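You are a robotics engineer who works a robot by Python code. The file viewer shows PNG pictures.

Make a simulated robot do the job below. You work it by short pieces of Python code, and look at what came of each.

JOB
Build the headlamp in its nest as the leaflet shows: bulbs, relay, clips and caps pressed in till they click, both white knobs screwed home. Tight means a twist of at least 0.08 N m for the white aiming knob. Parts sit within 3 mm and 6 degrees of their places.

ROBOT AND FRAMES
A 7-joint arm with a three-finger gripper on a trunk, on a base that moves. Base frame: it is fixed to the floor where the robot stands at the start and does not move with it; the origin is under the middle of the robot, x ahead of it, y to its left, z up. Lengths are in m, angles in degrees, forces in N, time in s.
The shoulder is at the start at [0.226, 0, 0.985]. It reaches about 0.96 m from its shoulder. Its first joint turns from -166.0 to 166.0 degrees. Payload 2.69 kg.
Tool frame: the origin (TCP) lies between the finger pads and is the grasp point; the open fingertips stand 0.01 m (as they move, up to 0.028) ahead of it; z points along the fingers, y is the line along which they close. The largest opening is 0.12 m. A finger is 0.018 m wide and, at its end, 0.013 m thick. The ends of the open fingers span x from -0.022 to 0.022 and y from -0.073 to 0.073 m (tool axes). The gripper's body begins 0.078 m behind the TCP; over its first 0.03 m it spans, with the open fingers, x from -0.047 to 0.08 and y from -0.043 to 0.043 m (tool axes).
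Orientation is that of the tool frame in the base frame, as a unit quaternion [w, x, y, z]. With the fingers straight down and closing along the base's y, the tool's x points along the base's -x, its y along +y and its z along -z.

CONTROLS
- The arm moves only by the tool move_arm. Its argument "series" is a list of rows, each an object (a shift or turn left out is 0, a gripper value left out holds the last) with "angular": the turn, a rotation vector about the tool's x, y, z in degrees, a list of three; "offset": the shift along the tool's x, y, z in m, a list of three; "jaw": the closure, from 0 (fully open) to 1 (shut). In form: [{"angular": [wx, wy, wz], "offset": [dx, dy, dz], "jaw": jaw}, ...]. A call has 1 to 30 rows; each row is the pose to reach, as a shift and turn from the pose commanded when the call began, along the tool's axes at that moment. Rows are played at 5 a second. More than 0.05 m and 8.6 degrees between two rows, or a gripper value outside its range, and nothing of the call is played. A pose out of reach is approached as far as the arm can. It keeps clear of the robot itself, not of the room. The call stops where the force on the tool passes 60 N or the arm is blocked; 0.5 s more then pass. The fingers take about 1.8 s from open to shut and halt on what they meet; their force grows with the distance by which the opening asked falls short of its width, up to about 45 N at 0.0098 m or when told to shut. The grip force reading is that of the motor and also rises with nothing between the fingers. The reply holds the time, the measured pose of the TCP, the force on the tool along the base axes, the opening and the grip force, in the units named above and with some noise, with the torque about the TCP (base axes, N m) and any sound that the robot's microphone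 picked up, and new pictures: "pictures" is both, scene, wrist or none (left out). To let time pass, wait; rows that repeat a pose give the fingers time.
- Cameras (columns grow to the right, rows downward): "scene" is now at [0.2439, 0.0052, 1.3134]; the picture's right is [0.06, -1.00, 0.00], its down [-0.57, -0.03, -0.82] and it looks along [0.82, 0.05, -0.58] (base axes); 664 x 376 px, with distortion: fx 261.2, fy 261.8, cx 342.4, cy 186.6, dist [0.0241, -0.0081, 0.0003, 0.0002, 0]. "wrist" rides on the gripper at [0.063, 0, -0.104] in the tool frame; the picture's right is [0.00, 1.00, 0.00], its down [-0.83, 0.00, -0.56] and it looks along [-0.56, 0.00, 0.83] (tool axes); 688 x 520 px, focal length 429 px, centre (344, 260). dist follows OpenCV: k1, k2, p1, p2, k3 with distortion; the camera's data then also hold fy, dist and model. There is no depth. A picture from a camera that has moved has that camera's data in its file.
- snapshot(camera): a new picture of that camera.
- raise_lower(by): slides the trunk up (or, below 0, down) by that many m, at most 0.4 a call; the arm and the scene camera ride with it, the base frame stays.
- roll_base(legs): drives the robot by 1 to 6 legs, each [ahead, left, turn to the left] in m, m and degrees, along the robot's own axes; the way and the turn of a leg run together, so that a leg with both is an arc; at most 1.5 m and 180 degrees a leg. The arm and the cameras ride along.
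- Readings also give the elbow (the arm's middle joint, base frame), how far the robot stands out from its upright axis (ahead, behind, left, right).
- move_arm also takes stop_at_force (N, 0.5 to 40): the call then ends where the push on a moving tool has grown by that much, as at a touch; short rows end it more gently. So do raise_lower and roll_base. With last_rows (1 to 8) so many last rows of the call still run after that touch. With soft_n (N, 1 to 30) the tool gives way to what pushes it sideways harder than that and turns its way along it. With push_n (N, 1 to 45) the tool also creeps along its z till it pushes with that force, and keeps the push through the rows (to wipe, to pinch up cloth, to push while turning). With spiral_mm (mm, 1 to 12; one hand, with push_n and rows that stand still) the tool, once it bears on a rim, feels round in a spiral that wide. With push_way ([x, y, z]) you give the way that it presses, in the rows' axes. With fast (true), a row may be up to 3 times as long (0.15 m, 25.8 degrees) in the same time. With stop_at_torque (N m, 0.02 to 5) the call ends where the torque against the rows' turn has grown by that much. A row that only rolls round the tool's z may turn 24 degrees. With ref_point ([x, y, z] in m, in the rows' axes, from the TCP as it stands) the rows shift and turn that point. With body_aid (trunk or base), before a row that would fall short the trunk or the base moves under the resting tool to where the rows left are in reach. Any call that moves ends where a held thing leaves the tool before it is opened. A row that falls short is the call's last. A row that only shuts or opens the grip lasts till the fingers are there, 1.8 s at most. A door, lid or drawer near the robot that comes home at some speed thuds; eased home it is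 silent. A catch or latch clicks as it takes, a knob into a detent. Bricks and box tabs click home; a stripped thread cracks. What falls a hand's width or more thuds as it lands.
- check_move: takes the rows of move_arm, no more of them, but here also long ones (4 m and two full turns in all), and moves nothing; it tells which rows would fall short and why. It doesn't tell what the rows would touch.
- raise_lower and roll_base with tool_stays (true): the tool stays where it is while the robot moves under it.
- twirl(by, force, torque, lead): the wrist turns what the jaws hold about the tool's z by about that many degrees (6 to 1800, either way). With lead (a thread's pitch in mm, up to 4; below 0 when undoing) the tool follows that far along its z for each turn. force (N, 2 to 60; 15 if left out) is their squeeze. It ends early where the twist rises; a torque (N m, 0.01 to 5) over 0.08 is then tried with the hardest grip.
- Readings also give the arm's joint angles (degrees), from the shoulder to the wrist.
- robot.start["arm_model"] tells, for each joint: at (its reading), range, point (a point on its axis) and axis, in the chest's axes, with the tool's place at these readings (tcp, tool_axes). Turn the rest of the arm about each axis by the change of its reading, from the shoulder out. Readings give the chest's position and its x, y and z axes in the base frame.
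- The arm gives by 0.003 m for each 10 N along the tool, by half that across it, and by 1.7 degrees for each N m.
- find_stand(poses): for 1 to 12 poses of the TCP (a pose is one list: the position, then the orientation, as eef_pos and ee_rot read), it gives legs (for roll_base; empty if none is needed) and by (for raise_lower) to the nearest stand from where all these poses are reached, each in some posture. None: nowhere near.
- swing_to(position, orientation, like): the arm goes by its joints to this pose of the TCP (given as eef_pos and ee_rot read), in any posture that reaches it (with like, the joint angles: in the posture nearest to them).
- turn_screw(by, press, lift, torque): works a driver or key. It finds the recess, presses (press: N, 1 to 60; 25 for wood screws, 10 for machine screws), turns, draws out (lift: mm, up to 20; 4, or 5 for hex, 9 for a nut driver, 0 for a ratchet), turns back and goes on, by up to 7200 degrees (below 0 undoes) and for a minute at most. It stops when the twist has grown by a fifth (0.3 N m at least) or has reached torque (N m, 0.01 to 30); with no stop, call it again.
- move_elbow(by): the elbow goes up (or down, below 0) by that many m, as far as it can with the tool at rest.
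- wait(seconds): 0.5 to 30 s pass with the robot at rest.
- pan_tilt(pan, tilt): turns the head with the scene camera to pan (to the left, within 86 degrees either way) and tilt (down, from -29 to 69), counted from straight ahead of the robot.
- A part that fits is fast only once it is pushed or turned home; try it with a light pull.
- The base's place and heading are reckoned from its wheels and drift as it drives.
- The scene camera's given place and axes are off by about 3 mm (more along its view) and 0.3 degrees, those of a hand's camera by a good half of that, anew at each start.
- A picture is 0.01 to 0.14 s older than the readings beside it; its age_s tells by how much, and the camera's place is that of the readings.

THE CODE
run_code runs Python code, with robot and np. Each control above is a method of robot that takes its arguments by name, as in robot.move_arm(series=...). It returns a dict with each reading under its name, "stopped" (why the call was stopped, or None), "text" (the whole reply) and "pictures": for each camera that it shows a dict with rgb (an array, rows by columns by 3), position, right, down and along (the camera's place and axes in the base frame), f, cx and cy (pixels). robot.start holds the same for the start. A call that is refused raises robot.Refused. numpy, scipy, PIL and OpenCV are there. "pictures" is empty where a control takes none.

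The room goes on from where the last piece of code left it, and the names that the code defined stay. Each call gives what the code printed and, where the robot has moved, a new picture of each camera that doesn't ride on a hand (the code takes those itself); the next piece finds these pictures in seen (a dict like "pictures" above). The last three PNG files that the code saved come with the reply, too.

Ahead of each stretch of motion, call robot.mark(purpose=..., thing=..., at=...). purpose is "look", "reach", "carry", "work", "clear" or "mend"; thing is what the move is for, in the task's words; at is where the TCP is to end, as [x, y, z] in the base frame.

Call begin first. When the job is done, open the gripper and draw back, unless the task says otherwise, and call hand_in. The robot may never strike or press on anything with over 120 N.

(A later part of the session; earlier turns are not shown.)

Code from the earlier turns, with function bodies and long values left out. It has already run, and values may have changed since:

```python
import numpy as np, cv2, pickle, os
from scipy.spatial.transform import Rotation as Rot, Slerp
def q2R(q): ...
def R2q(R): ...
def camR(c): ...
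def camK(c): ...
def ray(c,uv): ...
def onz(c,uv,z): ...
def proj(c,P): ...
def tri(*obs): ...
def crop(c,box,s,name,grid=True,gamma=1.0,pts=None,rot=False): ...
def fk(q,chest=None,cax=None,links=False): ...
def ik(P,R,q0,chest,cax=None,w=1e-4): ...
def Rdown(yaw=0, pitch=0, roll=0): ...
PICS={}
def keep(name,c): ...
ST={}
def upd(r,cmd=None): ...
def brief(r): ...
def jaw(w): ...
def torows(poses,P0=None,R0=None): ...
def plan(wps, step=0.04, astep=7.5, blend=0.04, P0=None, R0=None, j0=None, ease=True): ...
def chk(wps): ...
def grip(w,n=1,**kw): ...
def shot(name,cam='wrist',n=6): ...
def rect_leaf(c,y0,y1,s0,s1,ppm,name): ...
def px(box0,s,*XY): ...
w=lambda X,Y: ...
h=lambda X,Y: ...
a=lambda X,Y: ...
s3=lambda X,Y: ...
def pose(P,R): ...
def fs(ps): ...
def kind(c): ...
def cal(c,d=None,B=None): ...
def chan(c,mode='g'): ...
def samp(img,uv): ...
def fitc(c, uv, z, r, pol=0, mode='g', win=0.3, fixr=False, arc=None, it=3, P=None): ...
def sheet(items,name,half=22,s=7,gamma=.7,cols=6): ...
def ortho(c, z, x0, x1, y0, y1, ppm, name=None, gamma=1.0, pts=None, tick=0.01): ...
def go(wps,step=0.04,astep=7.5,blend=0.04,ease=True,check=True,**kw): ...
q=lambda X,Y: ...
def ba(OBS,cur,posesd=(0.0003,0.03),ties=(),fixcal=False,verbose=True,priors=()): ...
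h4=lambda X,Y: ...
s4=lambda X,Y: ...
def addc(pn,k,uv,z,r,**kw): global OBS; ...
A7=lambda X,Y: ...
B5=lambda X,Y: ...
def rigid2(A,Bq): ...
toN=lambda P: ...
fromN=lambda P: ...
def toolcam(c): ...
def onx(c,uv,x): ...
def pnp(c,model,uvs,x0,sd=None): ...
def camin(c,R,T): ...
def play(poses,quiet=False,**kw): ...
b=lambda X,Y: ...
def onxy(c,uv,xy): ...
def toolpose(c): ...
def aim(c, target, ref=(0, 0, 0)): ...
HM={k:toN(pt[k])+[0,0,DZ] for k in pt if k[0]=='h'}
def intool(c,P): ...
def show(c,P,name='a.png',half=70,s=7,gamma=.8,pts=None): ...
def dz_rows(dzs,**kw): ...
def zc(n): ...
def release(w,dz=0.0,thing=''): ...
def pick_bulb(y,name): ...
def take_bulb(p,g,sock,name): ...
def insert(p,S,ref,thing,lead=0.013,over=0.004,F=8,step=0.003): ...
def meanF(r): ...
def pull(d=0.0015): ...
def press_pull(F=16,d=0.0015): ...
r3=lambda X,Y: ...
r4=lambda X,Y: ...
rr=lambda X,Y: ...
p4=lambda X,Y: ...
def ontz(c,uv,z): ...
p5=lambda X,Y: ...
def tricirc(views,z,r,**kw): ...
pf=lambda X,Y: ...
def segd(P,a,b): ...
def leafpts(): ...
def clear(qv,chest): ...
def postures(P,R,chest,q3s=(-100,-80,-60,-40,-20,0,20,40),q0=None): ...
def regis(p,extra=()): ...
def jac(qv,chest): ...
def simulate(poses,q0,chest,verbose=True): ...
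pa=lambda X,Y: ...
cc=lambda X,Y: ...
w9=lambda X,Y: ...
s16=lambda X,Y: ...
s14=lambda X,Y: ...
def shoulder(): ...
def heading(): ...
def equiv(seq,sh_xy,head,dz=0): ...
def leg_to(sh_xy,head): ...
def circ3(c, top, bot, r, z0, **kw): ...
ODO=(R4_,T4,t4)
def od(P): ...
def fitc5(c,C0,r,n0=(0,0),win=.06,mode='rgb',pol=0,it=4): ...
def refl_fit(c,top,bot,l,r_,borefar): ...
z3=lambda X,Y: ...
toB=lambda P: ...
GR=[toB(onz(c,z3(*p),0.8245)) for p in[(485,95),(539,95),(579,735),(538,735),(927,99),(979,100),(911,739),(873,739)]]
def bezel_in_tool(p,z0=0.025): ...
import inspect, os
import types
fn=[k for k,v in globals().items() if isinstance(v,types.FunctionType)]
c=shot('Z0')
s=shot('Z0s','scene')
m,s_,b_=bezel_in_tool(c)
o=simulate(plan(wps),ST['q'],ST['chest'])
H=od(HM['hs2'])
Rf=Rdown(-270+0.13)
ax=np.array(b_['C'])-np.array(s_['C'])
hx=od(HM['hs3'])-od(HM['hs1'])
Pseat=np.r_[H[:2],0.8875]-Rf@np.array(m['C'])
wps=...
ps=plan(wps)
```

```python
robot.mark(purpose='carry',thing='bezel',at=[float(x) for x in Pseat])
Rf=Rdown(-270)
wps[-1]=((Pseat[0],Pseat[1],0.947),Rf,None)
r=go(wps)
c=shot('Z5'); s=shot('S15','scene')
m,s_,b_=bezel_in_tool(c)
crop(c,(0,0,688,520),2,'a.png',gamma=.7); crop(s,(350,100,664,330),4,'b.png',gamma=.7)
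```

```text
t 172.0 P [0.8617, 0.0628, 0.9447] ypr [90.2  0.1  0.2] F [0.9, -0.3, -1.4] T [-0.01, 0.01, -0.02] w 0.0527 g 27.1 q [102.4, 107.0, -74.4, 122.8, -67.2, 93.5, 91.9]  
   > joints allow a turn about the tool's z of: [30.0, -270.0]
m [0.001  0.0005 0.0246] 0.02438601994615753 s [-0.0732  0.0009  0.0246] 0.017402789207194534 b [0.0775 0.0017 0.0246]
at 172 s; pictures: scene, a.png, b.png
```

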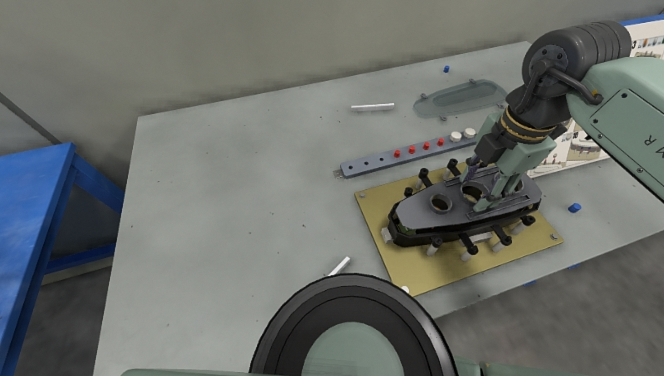

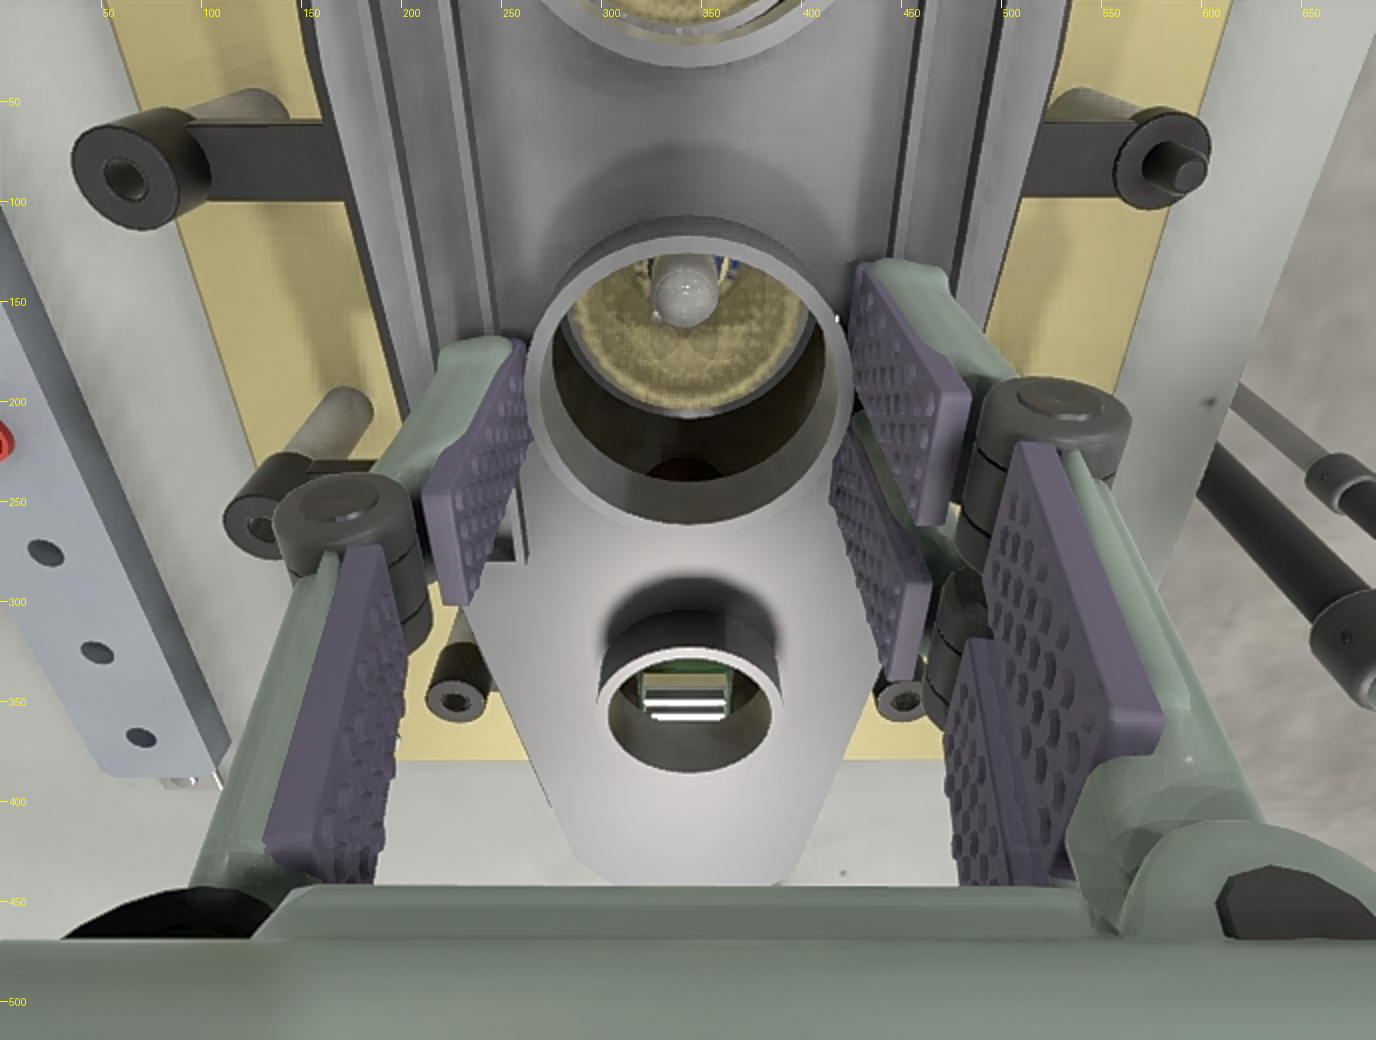

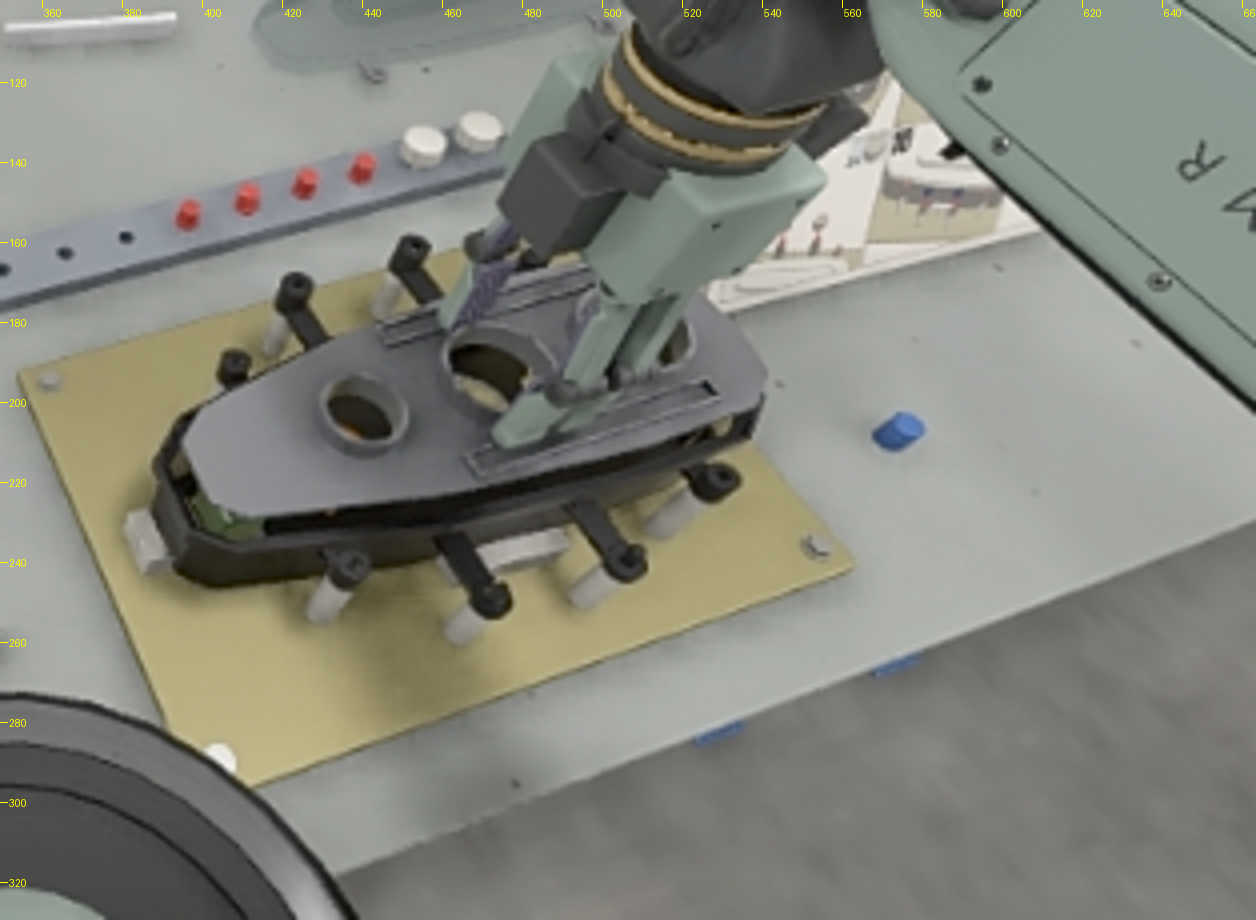

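```python
cc_=cal(c)
F={}
F['hKR']=fitc(cc_,(62,89),0.889,0.009,mode='rgb',win=.2)
F['hKRh']=fitc(cc_,(62,89),0.889,0.0036,mode='rgb',win=.3)
F['hFL']=fitc(cc_,(228,350),0.889,0.008,mode='rgb',win=.2)
F['hFLh']=fitc(cc_,(228,350),0.889,0.0036,mode='rgb',win=.3)
F['hNL']=fitc(cc_,(451,350),0.889,0.008,mode='rgb',win=.2)
F['hNLh']=fitc(cc_,(451,350),0.889,0.0036,mode='rgb',win=.3)
F['hKL']=fitc(cc_,(131,262),0.889,0.009,mode='rgb',win=.2,arc=(-60,90),fixr=True)
F['nip']=fitc(cc_,(594,87),0.884,0.003,mode='rgb',win=.3)
F['nb']=fitc(cc_,(580,80),0.872,0.009,mode='rgb',win=.2)
F['rim']=fitc(cc_,None,0.875,0.0275,mode='rgb',win=.12,P=H,arc=(20,160))
for k,f in F.items(): print(k,f['C'],round(f['r'],4),round(f['res'],2), (f['C']-od(HM[k[:3]])) if k[:3] in HM else '')
sheet([(k,cc_,f['uv'],f['out']) for k,f in F.items()],'a.png',half=36,s=4,cols=5)
print(toolpose(cc_)[0],ST['cP'], Rot.from_matrix(toolpose(cc_)[1]@Rf.T).as_rotvec(degrees=True))
```

```text
hKR [0.9603 0.0353 0.889 ] 0.0089 0.08 [-0.0018 -0.0003  0.0002]
hKRh [0.9605 0.0354 0.889 ] 0.0034 0.19 [-0.0016 -0.0002  0.0002]
hFL [0.9205 0.1642 0.889 ] 0.0078 0.15 [-0.0015 -0.0012  0.0001]
hFLh [0.9203 0.1646 0.889 ] 0.0035 0.26 [-0.0017 -0.0008  0.0001]
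hNL [0.8031 0.1631 0.889 ] 0.0079 0.19 [-0.0009 -0.0014  0.0001]
hNLh [0.8031 0.1632 0.889 ] 0.0037 0.2 [-0.0009 -0.0013  0.0001]
hKL [0.9555 0.1096 0.889 ] 0.009 0.11 [-0.002  -0.001   0.0002]
nip [0.7698 0.0337 0.884 ] 0.0029 0.15 
nb [0.7694 0.0339 0.872 ] 0.009 0.19 
rim [0.861  0.0649 0.875 ] 0.0234 0.6 
[0.8611 0.0627 0.9443] [0.8632 0.0639 0.947 ] [0.1464 0.2623 0.6537]
at 172 s; pictures: a.png
```

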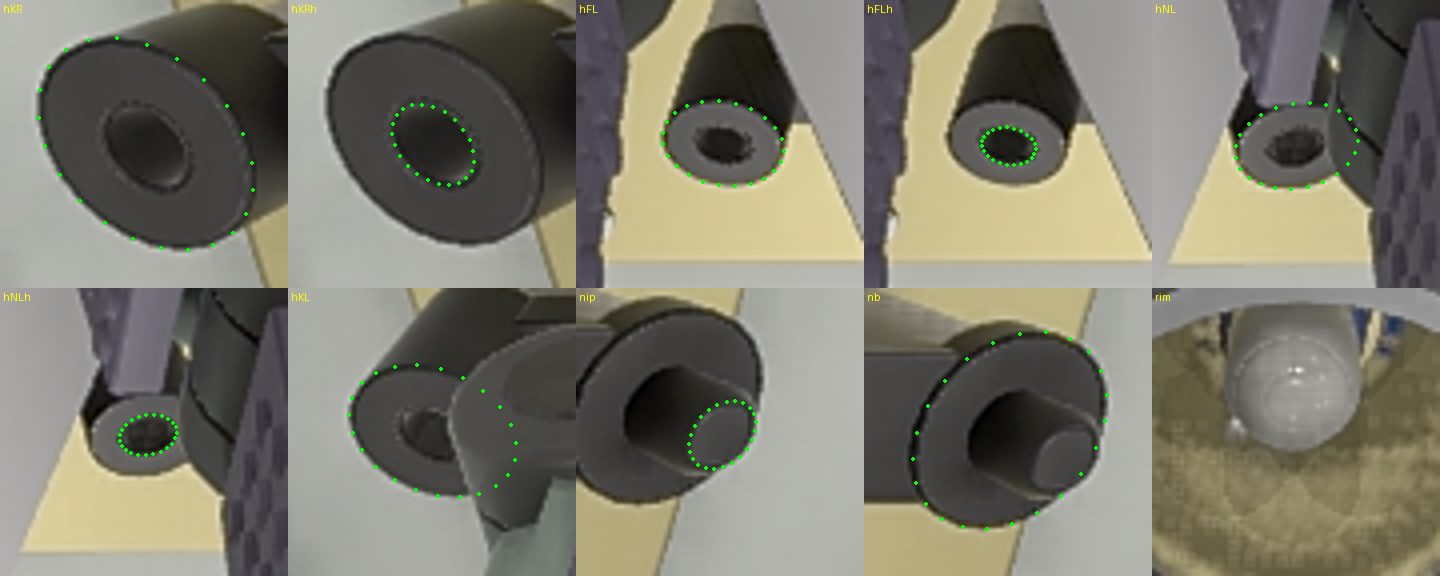

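```python
HM['nipR']=np.array([0.767,0.0288,0.884]); HM['nipL']=np.array([0.7706,0.0988,0.884])
ks=['hKR','hFL','hNL','hKL']
A_=[HM[k] for k in ks]+[HM['nipR']]; B_=[F[k]['C'] for k in ks]+[F['nip']['C']]
t,R2,T2,res=rigid2(A_,B_); print(np.degrees(t),res*1e3)
Tp,Rp=toolpose(cc_)
ring={'hs2':np.array([0.001,0.0005,0.0245]),'hs1':np.array([-0.0732,0.0008,0.0245]),'hs3':np.array([0.0768,0.0001,0.0245])}
for k in ring:
    a_=R2@HM[k][:2]+T2; b2=Tp+Rp@ring[k]; print(k,'housing',a_,'bezel',b2,'need mm',(a_-b2[:2])*1e3)
# scale check -> height
print(np.linalg.norm(F['hKR']['C']-F['hNL']['C']),np.linalg.norm(HM['hKR']-HM['hNL']),np.linalg.norm(F['hFL']['C']-F['hNL']['C']),np.linalg.norm(HM['hFL']-HM['hNL']))
# full pnp in the tool frame
tc=toolcam(c)
uvs=[F[k]['uv'] for k in ks]+[F['nip']['uv']]
R0=Rp.T@np.block([[R2,np.zeros((2,1))],[np.zeros((1,2)),np.ones((1,1))]]); T0=Rp.T@(np.r_[T2,0]-Tp)
Rh,Th,e=pnp(tc,A_,uvs,(R0,T0)); print(e)
print('tilt',Rot.from_matrix(Rh@R0.T).as_rotvec(degrees=True))
for k in ring: print(k,Rh@np.r_[HM[k][:2],0.8875]+Th-ring[k])
```

```text
0.2018792496781099 [[ 0.4488 -0.5667]
 [-0.0013  0.2596]
 [-0.6155  0.3339]
 [ 0.5105  0.0938]
 [-0.3425 -0.1205]]
hs2 housing [0.8614 0.0619] bezel [0.8605 0.0618 0.9198] need mm [0.8499 0.0847]
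hs1 housing [0.8606 0.136 ] bezel [0.8594 0.136  0.92  ] need mm [ 1.1884 -0.0333]
hs3 housing [ 0.8621 -0.0143] bezel [ 0.8618 -0.014   0.9196] need mm [ 0.3004 -0.3492]
0.2026057245121013 0.20399966608950976 0.11740755720236801 0.11802105439839902
[-0.3887 -0.2903  0.5362 -0.219   0.608   0.2175  0.0113 -0.0809 -0.405   0.3648]
tilt [-0.3287 -0.0596 -0.3121]
hs2 [-0.0002 -0.0008  0.0334]
hs1 [-0.0001 -0.0007  0.0335]
hs3 [ 0.0002 -0.0007  0.0333]
at 172 s; pictures: none, as the robot has not moved
```

```python
Pin=ST['cP']+[0.0009,0.0,-0.033]
Rin=Rot.from_euler('z',-0.2,degrees=True).as_matrix()@ST['cR']
robot.mark(purpose='carry',thing='bezel',at=[float(x) for x in Pin])
ps=[(Pin+[0,0,d],Rin,None) for d in [0.027,0.021,0.017,0.014,0.011,0.008,0.005,0.0025,0.0005,-0.0015,-0.0035]]
r=play(ps,stop_at_force=4); print(r['text'][:900]); print(Pin,ST['cP'])
c=shot('Z6'); s=shot('S16','scene')
m,s_,b_=bezel_in_tool(c)
crop(c,(0,0,688,520),2,'a.png',gamma=.7); crop(s,(350,100,664,330),4,'b.png',gamma=.7)
```

```text
t 174.9 P [0.863, 0.0644, 0.913] ypr [89.8  0.2  0.2] F [-0.1, -0.4, 0.9] T [0.02, -0.03, 0.03] w 0.0527 g 27.1 q [102.0, 104.3, -78.1, 125.0, -71.4, 91.4, 93.5] STOP: stopped in row 11: the force on the tool changed by as much as was asked; the commanded pose now lies on the row's line, as far along as the tool got
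   > joints allow a turn about the tool's z of: [50.0, -270.0]
   > stopped in row 11: the force on the tool changed by as much as was asked; the commanded pose now lies on the row's line, as far along as the tool got
t: 174.9
eef_pos: [0.863, 0.0644, 0.913]
ee_rot: [0.0, -0.706, 0.709, 0.002]
force: [-0.1, -0.4, 0.9]
ft_torque: [0.02, -0.03, 0.03]
gripper_width: 0.0527
grasp_force: 27.1
joint angles: [102.0, 104.3, -78.1, 125.0, -71.4, 91.4, 93.5]
elbow: [0.503, 0.0766, 1.1304]
joints allow a turn about the tool's z of: [50.0, -270.0]
trunk travel left (down, up): [-0.611, 0.003]
robot x, y, heading: [0.4529, 0.468, -21.2]
stands out: [0.577, 0.306, 0.306, 0.419]
chest position: [0.5713, 0.4215, 1.0327]
chest axes: [[0.931, -0.365, 0.0], [0.365, 0.931, 0.0], [0.0, 0.0, 1.0]]
head pan, tilt: [3.4, 55.0]
stopped in row 11: the force on the tool changed by as much as was asked; the commanded pose now lies on the row's line, as far along as the tool got
[0.8641 0.0639 0.914 ] [0.8641 0.0639 0.913 ]
m [0.0008 0.0004 0.0249] 0.024386825594404082 s [-0.0731  0.0008  0.0249] 0.0173309438443715 b [0.0768 0.0001 0.0249]
at 175 s; pictures: scene, a.png, b.png
```

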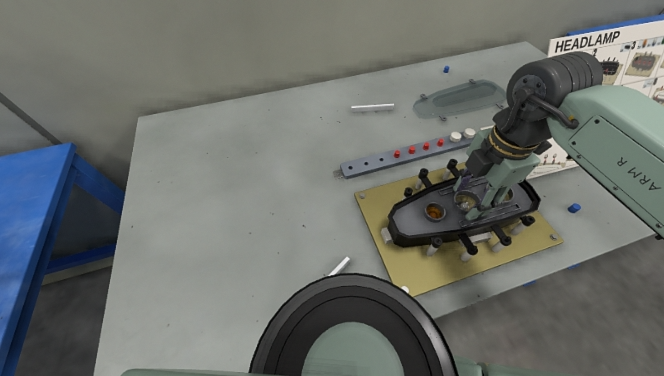

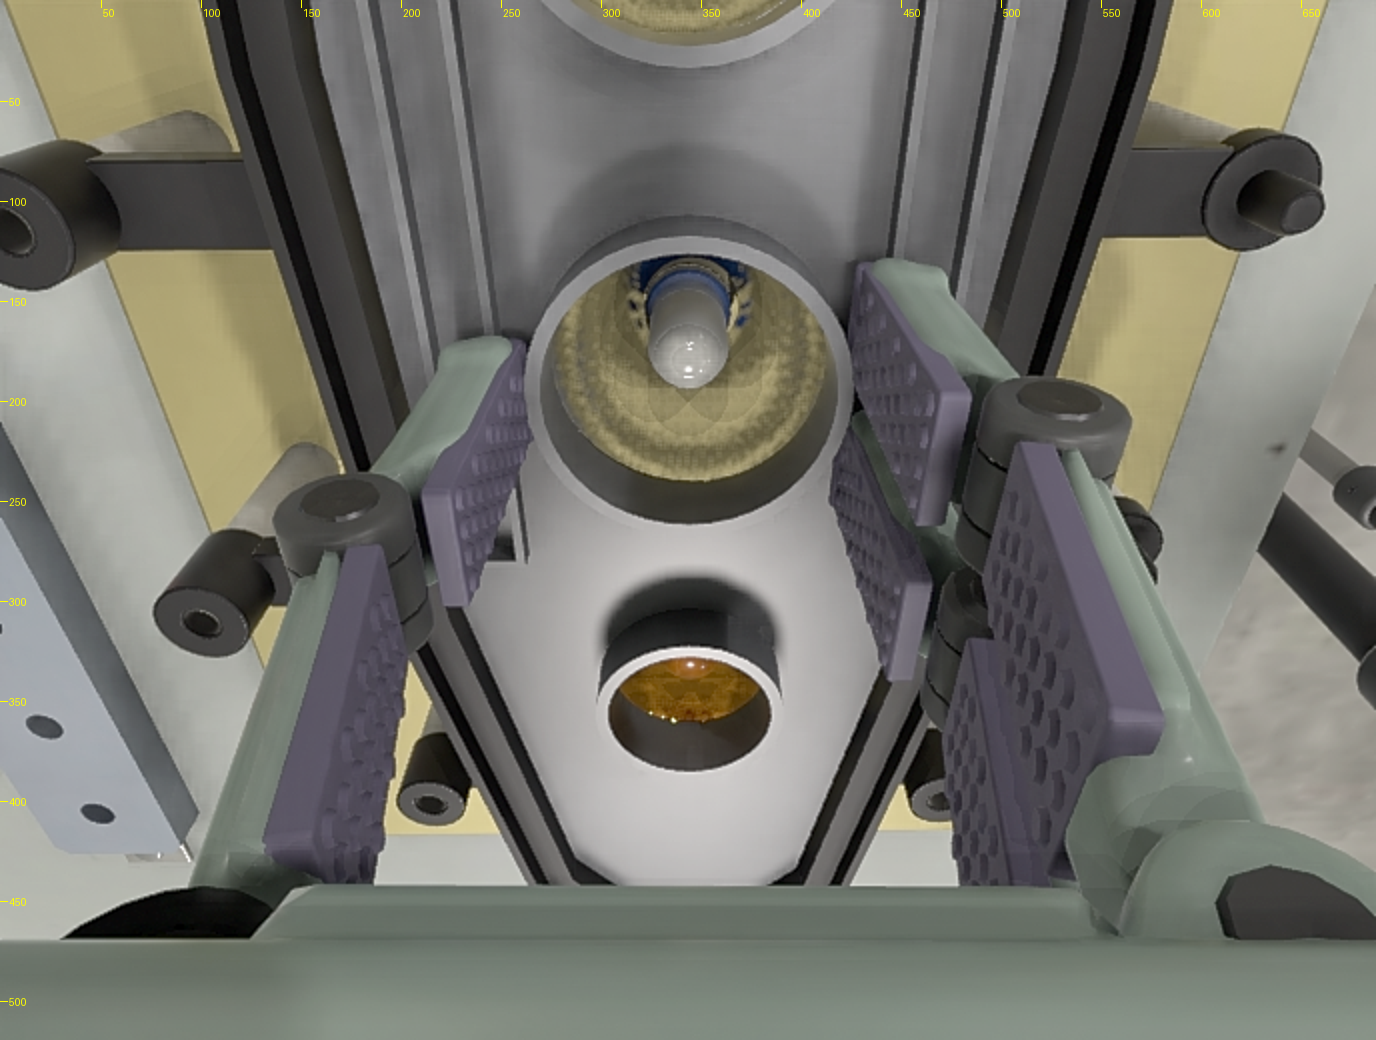

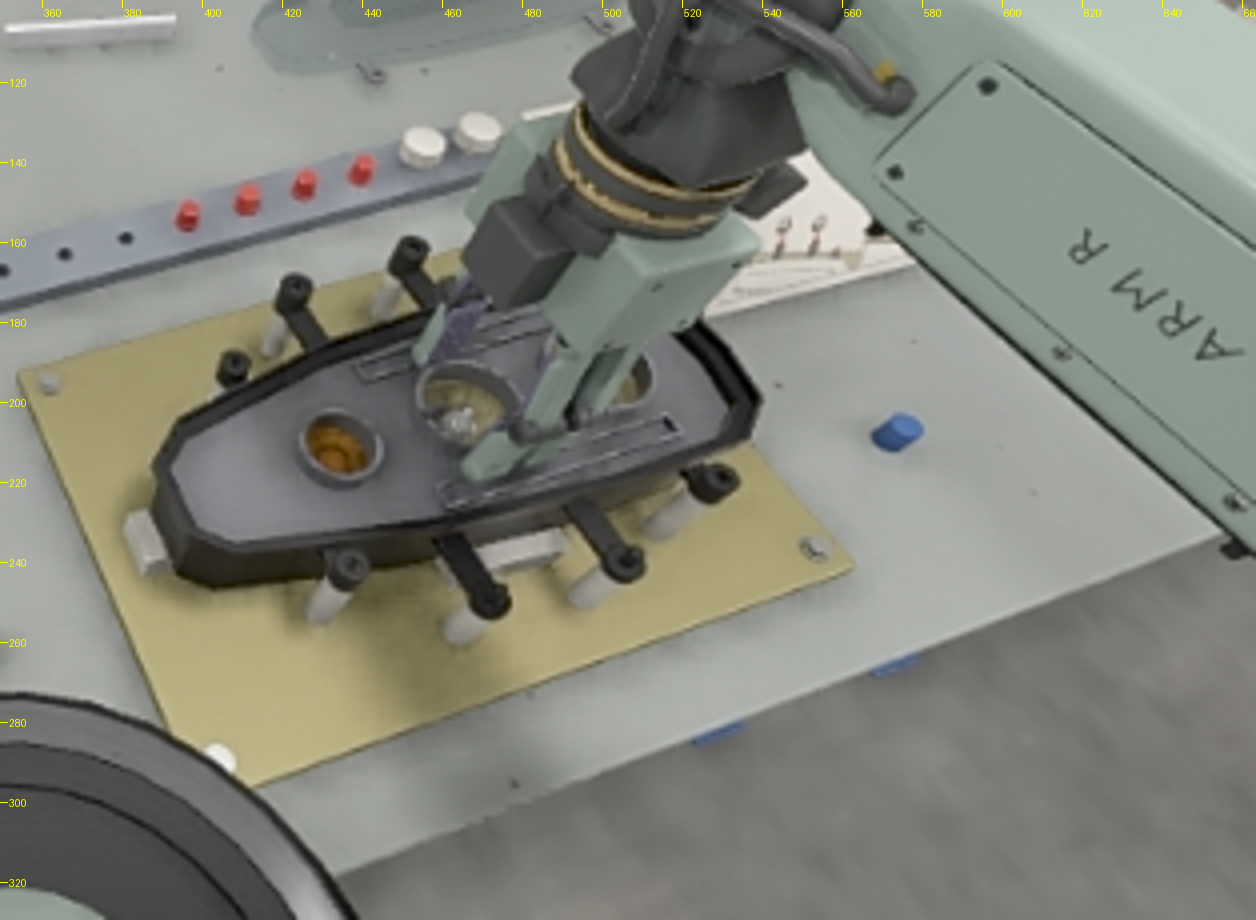

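```python
def housing_pose(c,items,verbose=True):
    # items: name->(uv,r,kw)
    cc_=cal(c); F={}
    for k,(uv,r_,kw) in items.items(): F[k]=fitc(cc_,uv,HM[k][2],r_,mode='rgb',**dict(dict(win=.2),**kw))
    ks=list(F); A_=[HM[k] for k in ks]
    t,R2,T2,res=rigid2(A_,[F[k]['C'] for k in ks]); Tp,Rp=toolpose(cc_)
    R3=np.eye(3); R3[:2,:2]=R2
    R0=Rp.T@R3; T0=Rp.T@(np.r_[T2,0]-Tp)
    Rh,Th,e=pnp(toolcam(c),A_,[F[k]['uv'] for k in ks],(R0,T0))
    if verbose: print('rot',np.degrees(t).round(2),'res mm',(res*1e3).round(1).tolist(),'pnp px',e.round(2),'tilt',Rot.from_matrix(Rh@R0.T).as_rotvec(degrees=True))
    return dict(F=F,R2=R2,T2=T2,t=t,Rh=Rh,Th=Th,R0=R0,T0=T0,c=cc_)
hp=housing_pose(c,{'hKR':((6,115),0.009,dict(arc=(-180,0),fixr=True)),'hKL':((101,311),0.009,{}),'hFL':((215,401),0.008,{}),'hNL':((466,400),0.008,dict(arc=(-60,100),fixr=True)),'nipR':((651,104),0.003,dict(win=.3))})
sheet([(k,hp['c'],f['uv'],f['out']) for k,f in hp['F'].items()],'a.png',half=36,s=4,cols=5)
for k,f in zip(['hs2','hs1','hs3'],[m,s_,b_]): print(k,hp['Rh']@np.r_[HM[k][:2],0.8875]+hp['Th']-f['C'], hp['R0']@np.r_[HM[k][:2],0.8875]+hp['T0']-f['C'])
sc=cal(s)
ortho(sc,0.833,1.20,1.34,0.0,0.20,5000,'b.png',gamma=1.5)
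ortho(sc,0.833,0.74,0.88,0.28,0.48,5000,'c.png',gamma=1.5)
```

```text
rot 0.22 res mm [[-0.9, 1.1], [-0.2, -0.4], [-0.1, -0.5], [0.5, -0.6], [0.7, 0.4]] pnp px [ 1.2   1.   -1.9  -0.43 -0.71  0.2   0.11 -0.91  0.63 -0.25] tilt [ 0.3622 -0.1188  0.0404]
hs2 [0.0014 0.0005 0.0004] [ 0.0002 -0.0006  0.0008]
hs1 [0.0013 0.0006 0.0005] [ 0.0001 -0.0004  0.001 ]
hs3 [0.0017 0.0004 0.0004] [ 0.0005 -0.0007  0.0006]
at 175 s; pictures: a.png, b.png, c.png
```

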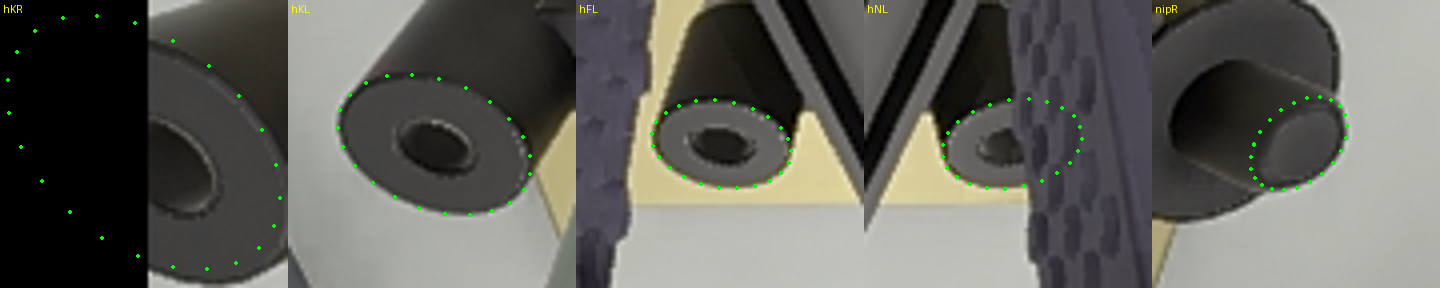

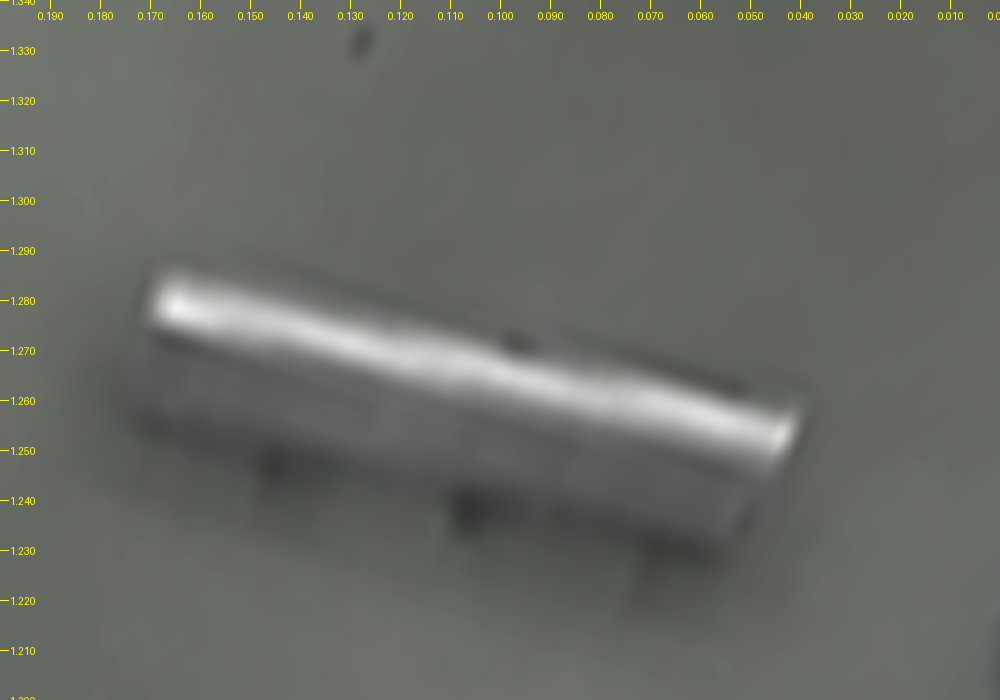

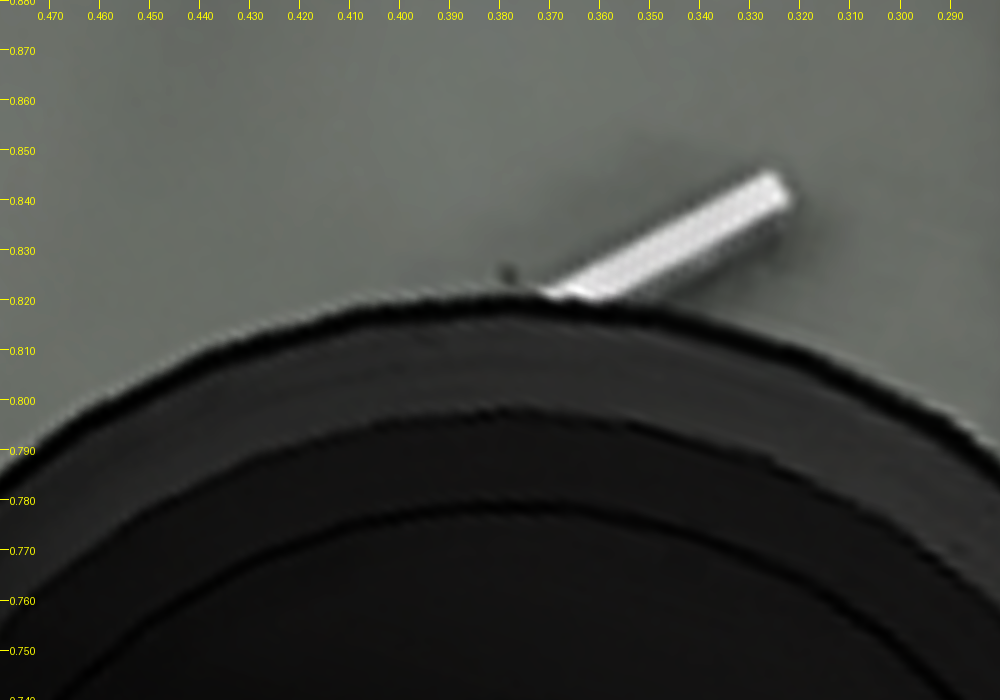

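```python
r=release(0.061,thing='bezel')
P=ST['cP'].copy()
r=go([(P+[0,0,0.03],None,None),(P+[0.004,0,0.055],None,jaw(0.056))],step=0.03)
c=shot('Z7'); s=shot('S17','scene')
crop(c,(0,0,688,520),2,'a.png',gamma=.7)
cc_=cal(c)
ortho(cc_,0.8805,0.78,0.94,-0.01,0.19,6000,'b.png',gamma=.6)
```

```text
t 175.4 P [0.8631, 0.0645, 0.913] ypr [89.8  0.2  0.2] F [-1.0, 0.4, 0.3] T [0.0, 0.0, 0.0] w 0.0616 g 0.0 q [102.0, 104.3, -78.1, 125.0, -71.4, 91.4, 93.5]  
   > mean force: [0.0, -0.1, -0.21]
   > joints allow a turn about the tool's z of: [50.0, -270.0]
t 176.4 P [0.8692, 0.064, 0.9696] ypr [89.8  0.2  0.2] F [-0.1, -0.1, 0.9] T [-0.01, 0.01, 0.03] w 0.0559 g 0.1 q [101.3, 108.2, -72.1, 120.8, -65.1, 95.4, 92.4]  
   > joints allow a turn about the tool's z of: [20.0, -270.0]
at 176 s; pictures: scene, a.png, b.png
```

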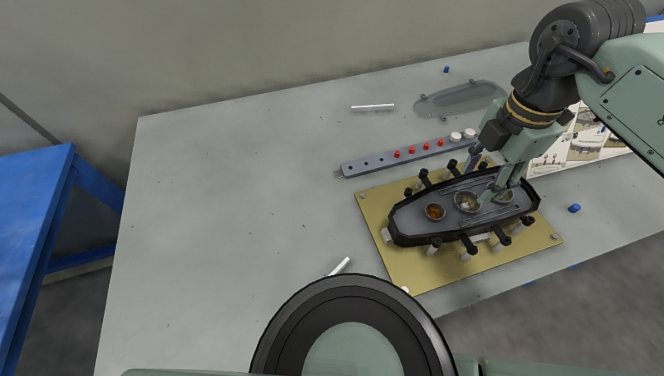

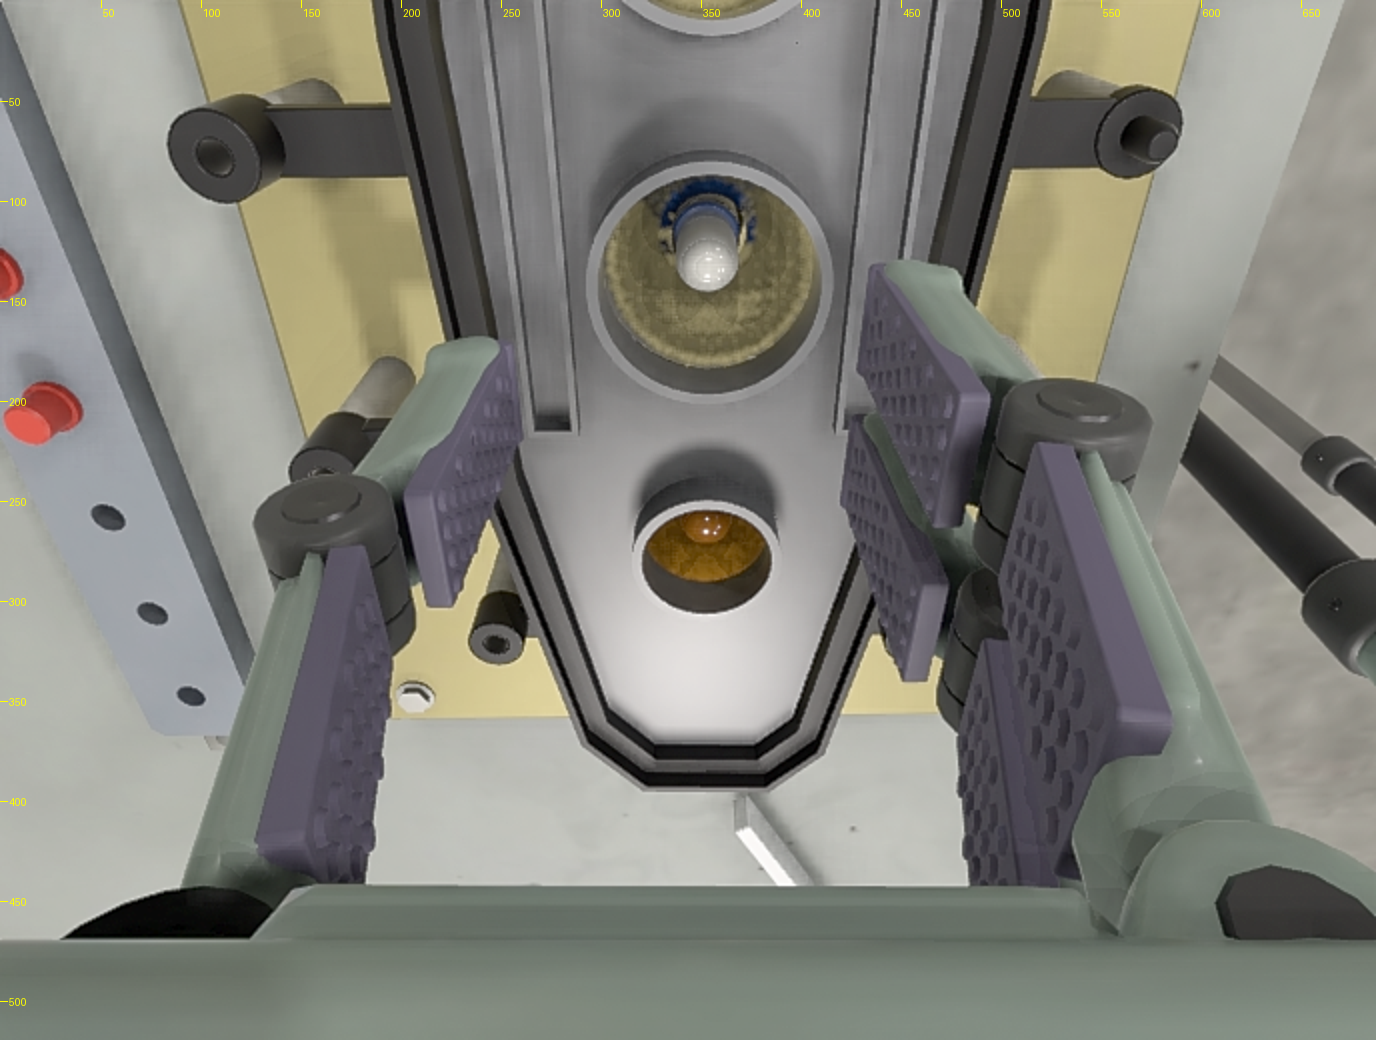

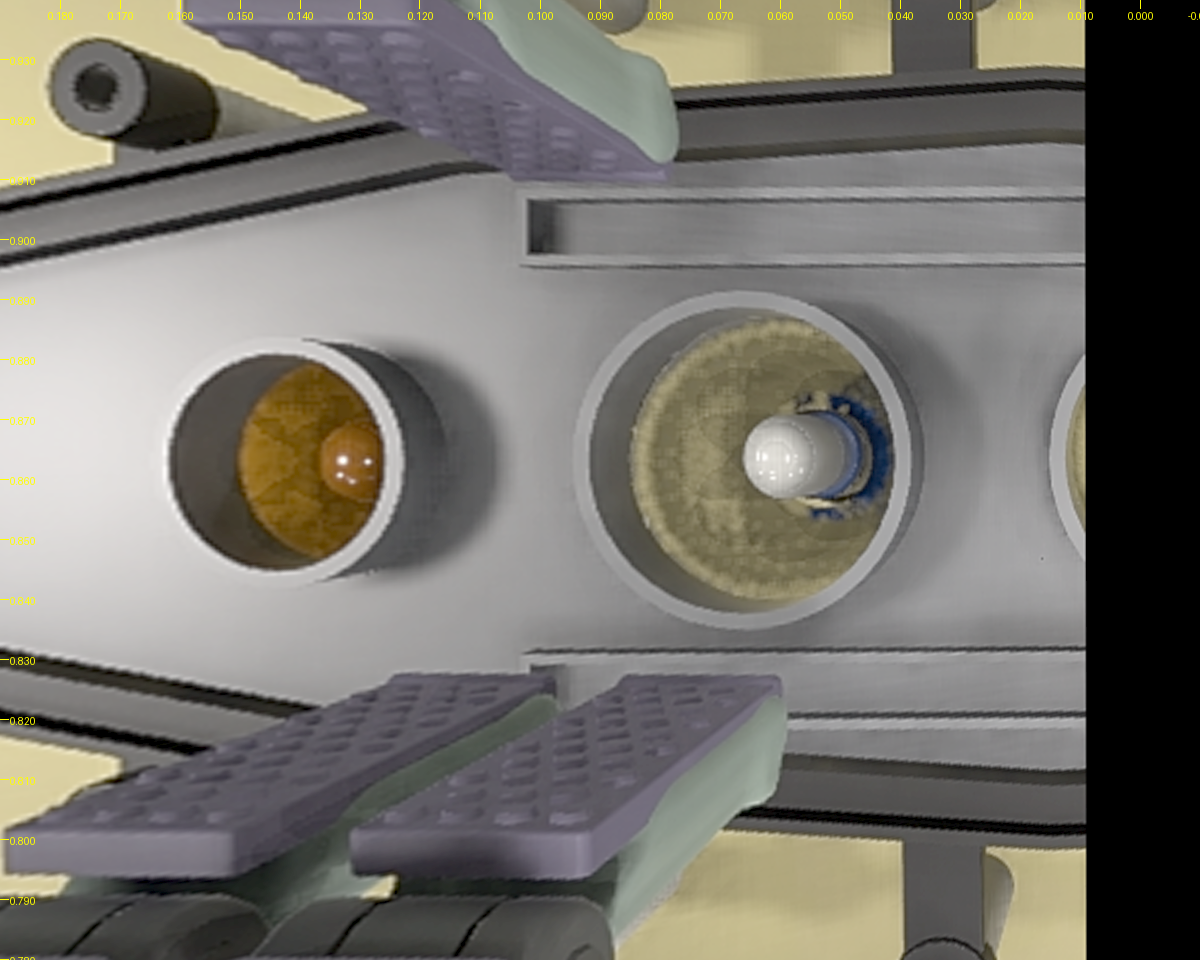

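```python
Rb=Rdown(-281.4); Cb=np.array([1.266,0.1055,0.833]); Pg=Cb+Rb@[0.009,0,0]
robot.mark(purpose='reach',thing='light guide',at=[float(Pg[0]),float(Pg[1]),0.857])
wps=[((1.10,0.085,0.965),Rdown(-277),jaw(0.04)),((Pg[0]-0.01,Pg[1],0.93),Rb,jaw(0.034)),((Pg[0],Pg[1],0.895),Rb,None)]
simulate(plan(wps),ST['q'],ST['chest'])
r=go(wps)
c=shot('G1'); s=shot('S18','scene')
crop(c,(0,0,688,520),2,'a.png',gamma=1)
crop(s,(300,230,400,300),10,'b.png')
```

```text
end q [ 54. 101. -95.  50. -78.  94.  97.] elbow [0.909 0.157 1.1  ] min leaflet clearance 0.172 at row 3 min elbow z 1.1
t 180.0 P [1.263, 0.0957, 0.8954] ypr [78.6 -0.2  0.1] F [0.2, 0.7, 0.4] T [0.0, -0.01, -0.01] w 0.0347 g 0.0 q [31.8, 103.4, -98.1, 54.8, -74.5, 91.3, 102.3]  
   > joints allow a turn about the tool's z of: [70.0, -270.0]
at 180 s; pictures: scene, a.png, b.png
```

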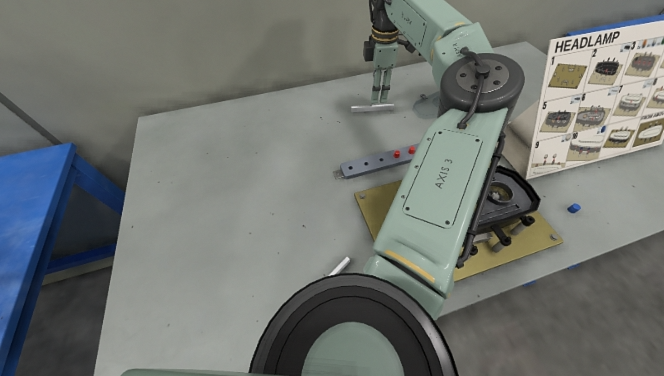

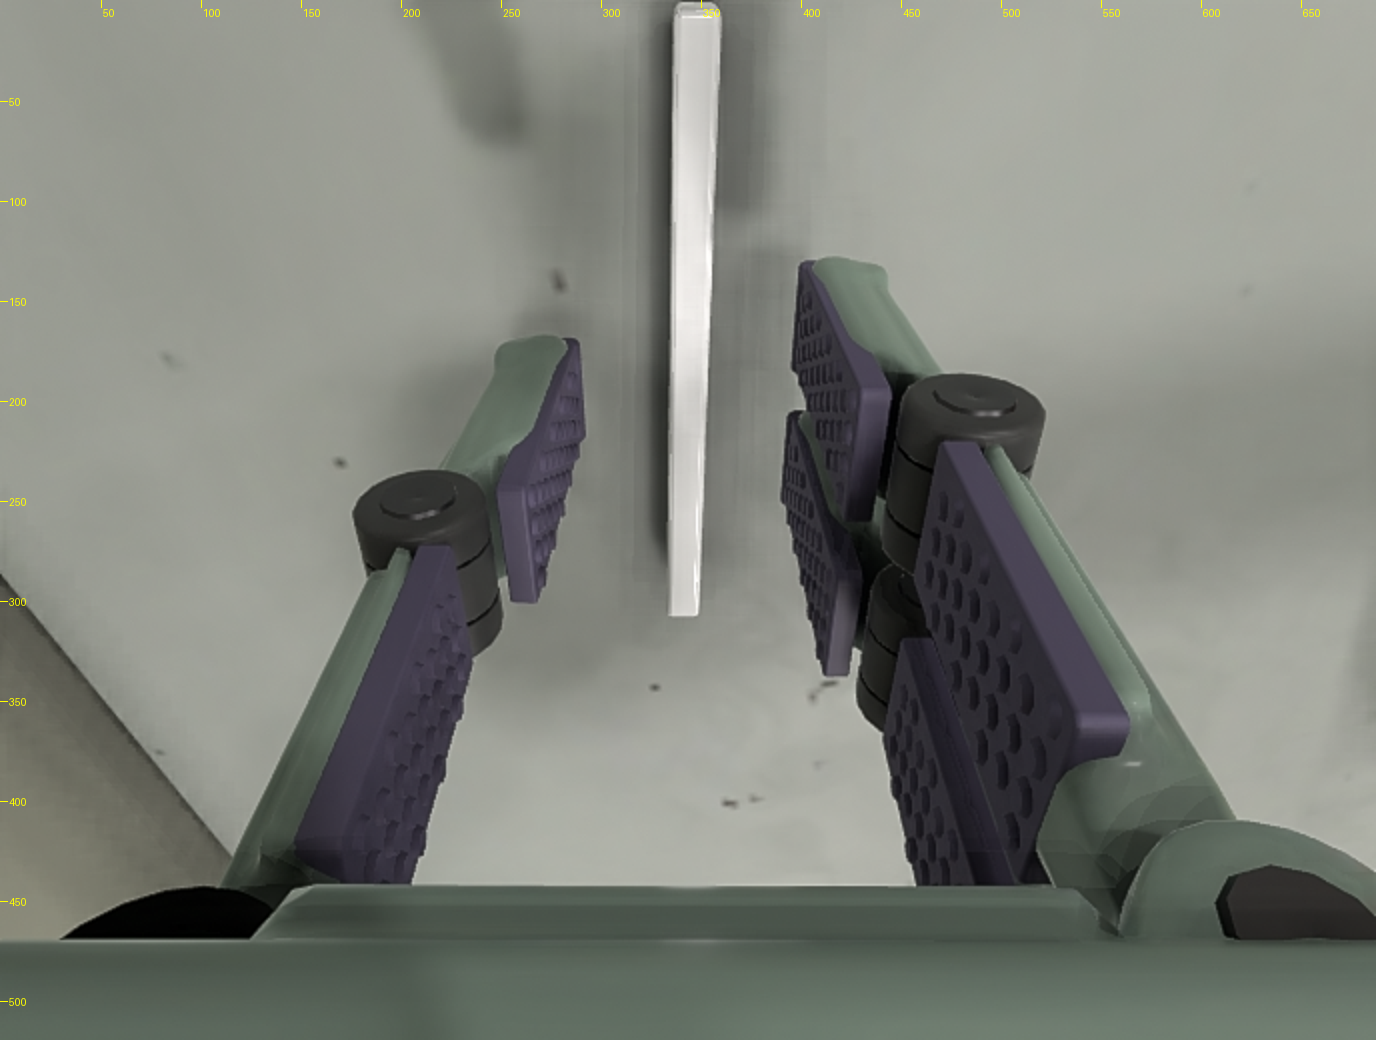

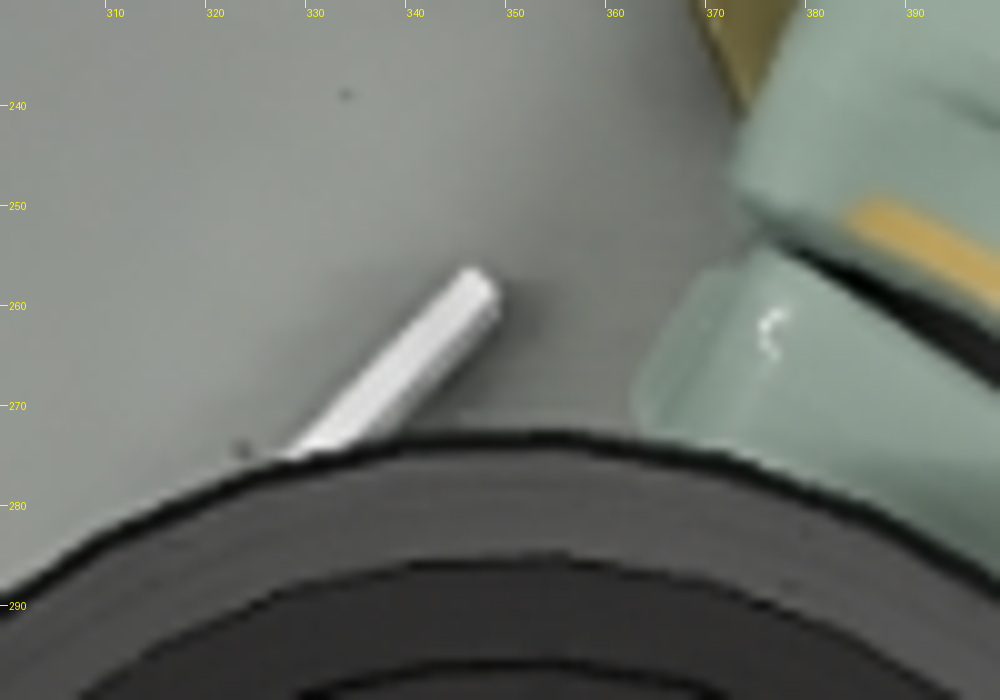

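```python
c=PICS['G1']
crop(c,(325,0,375,30),16,'a.png',gamma=1.6); crop(c,(320,285,370,315),16,'b.png',gamma=1.6)
crop(PICS['Z7'],(355,388,415,448),14,'c.png',gamma=1.3)
```

```text
at 180 s; pictures: a.png, b.png, c.png
```

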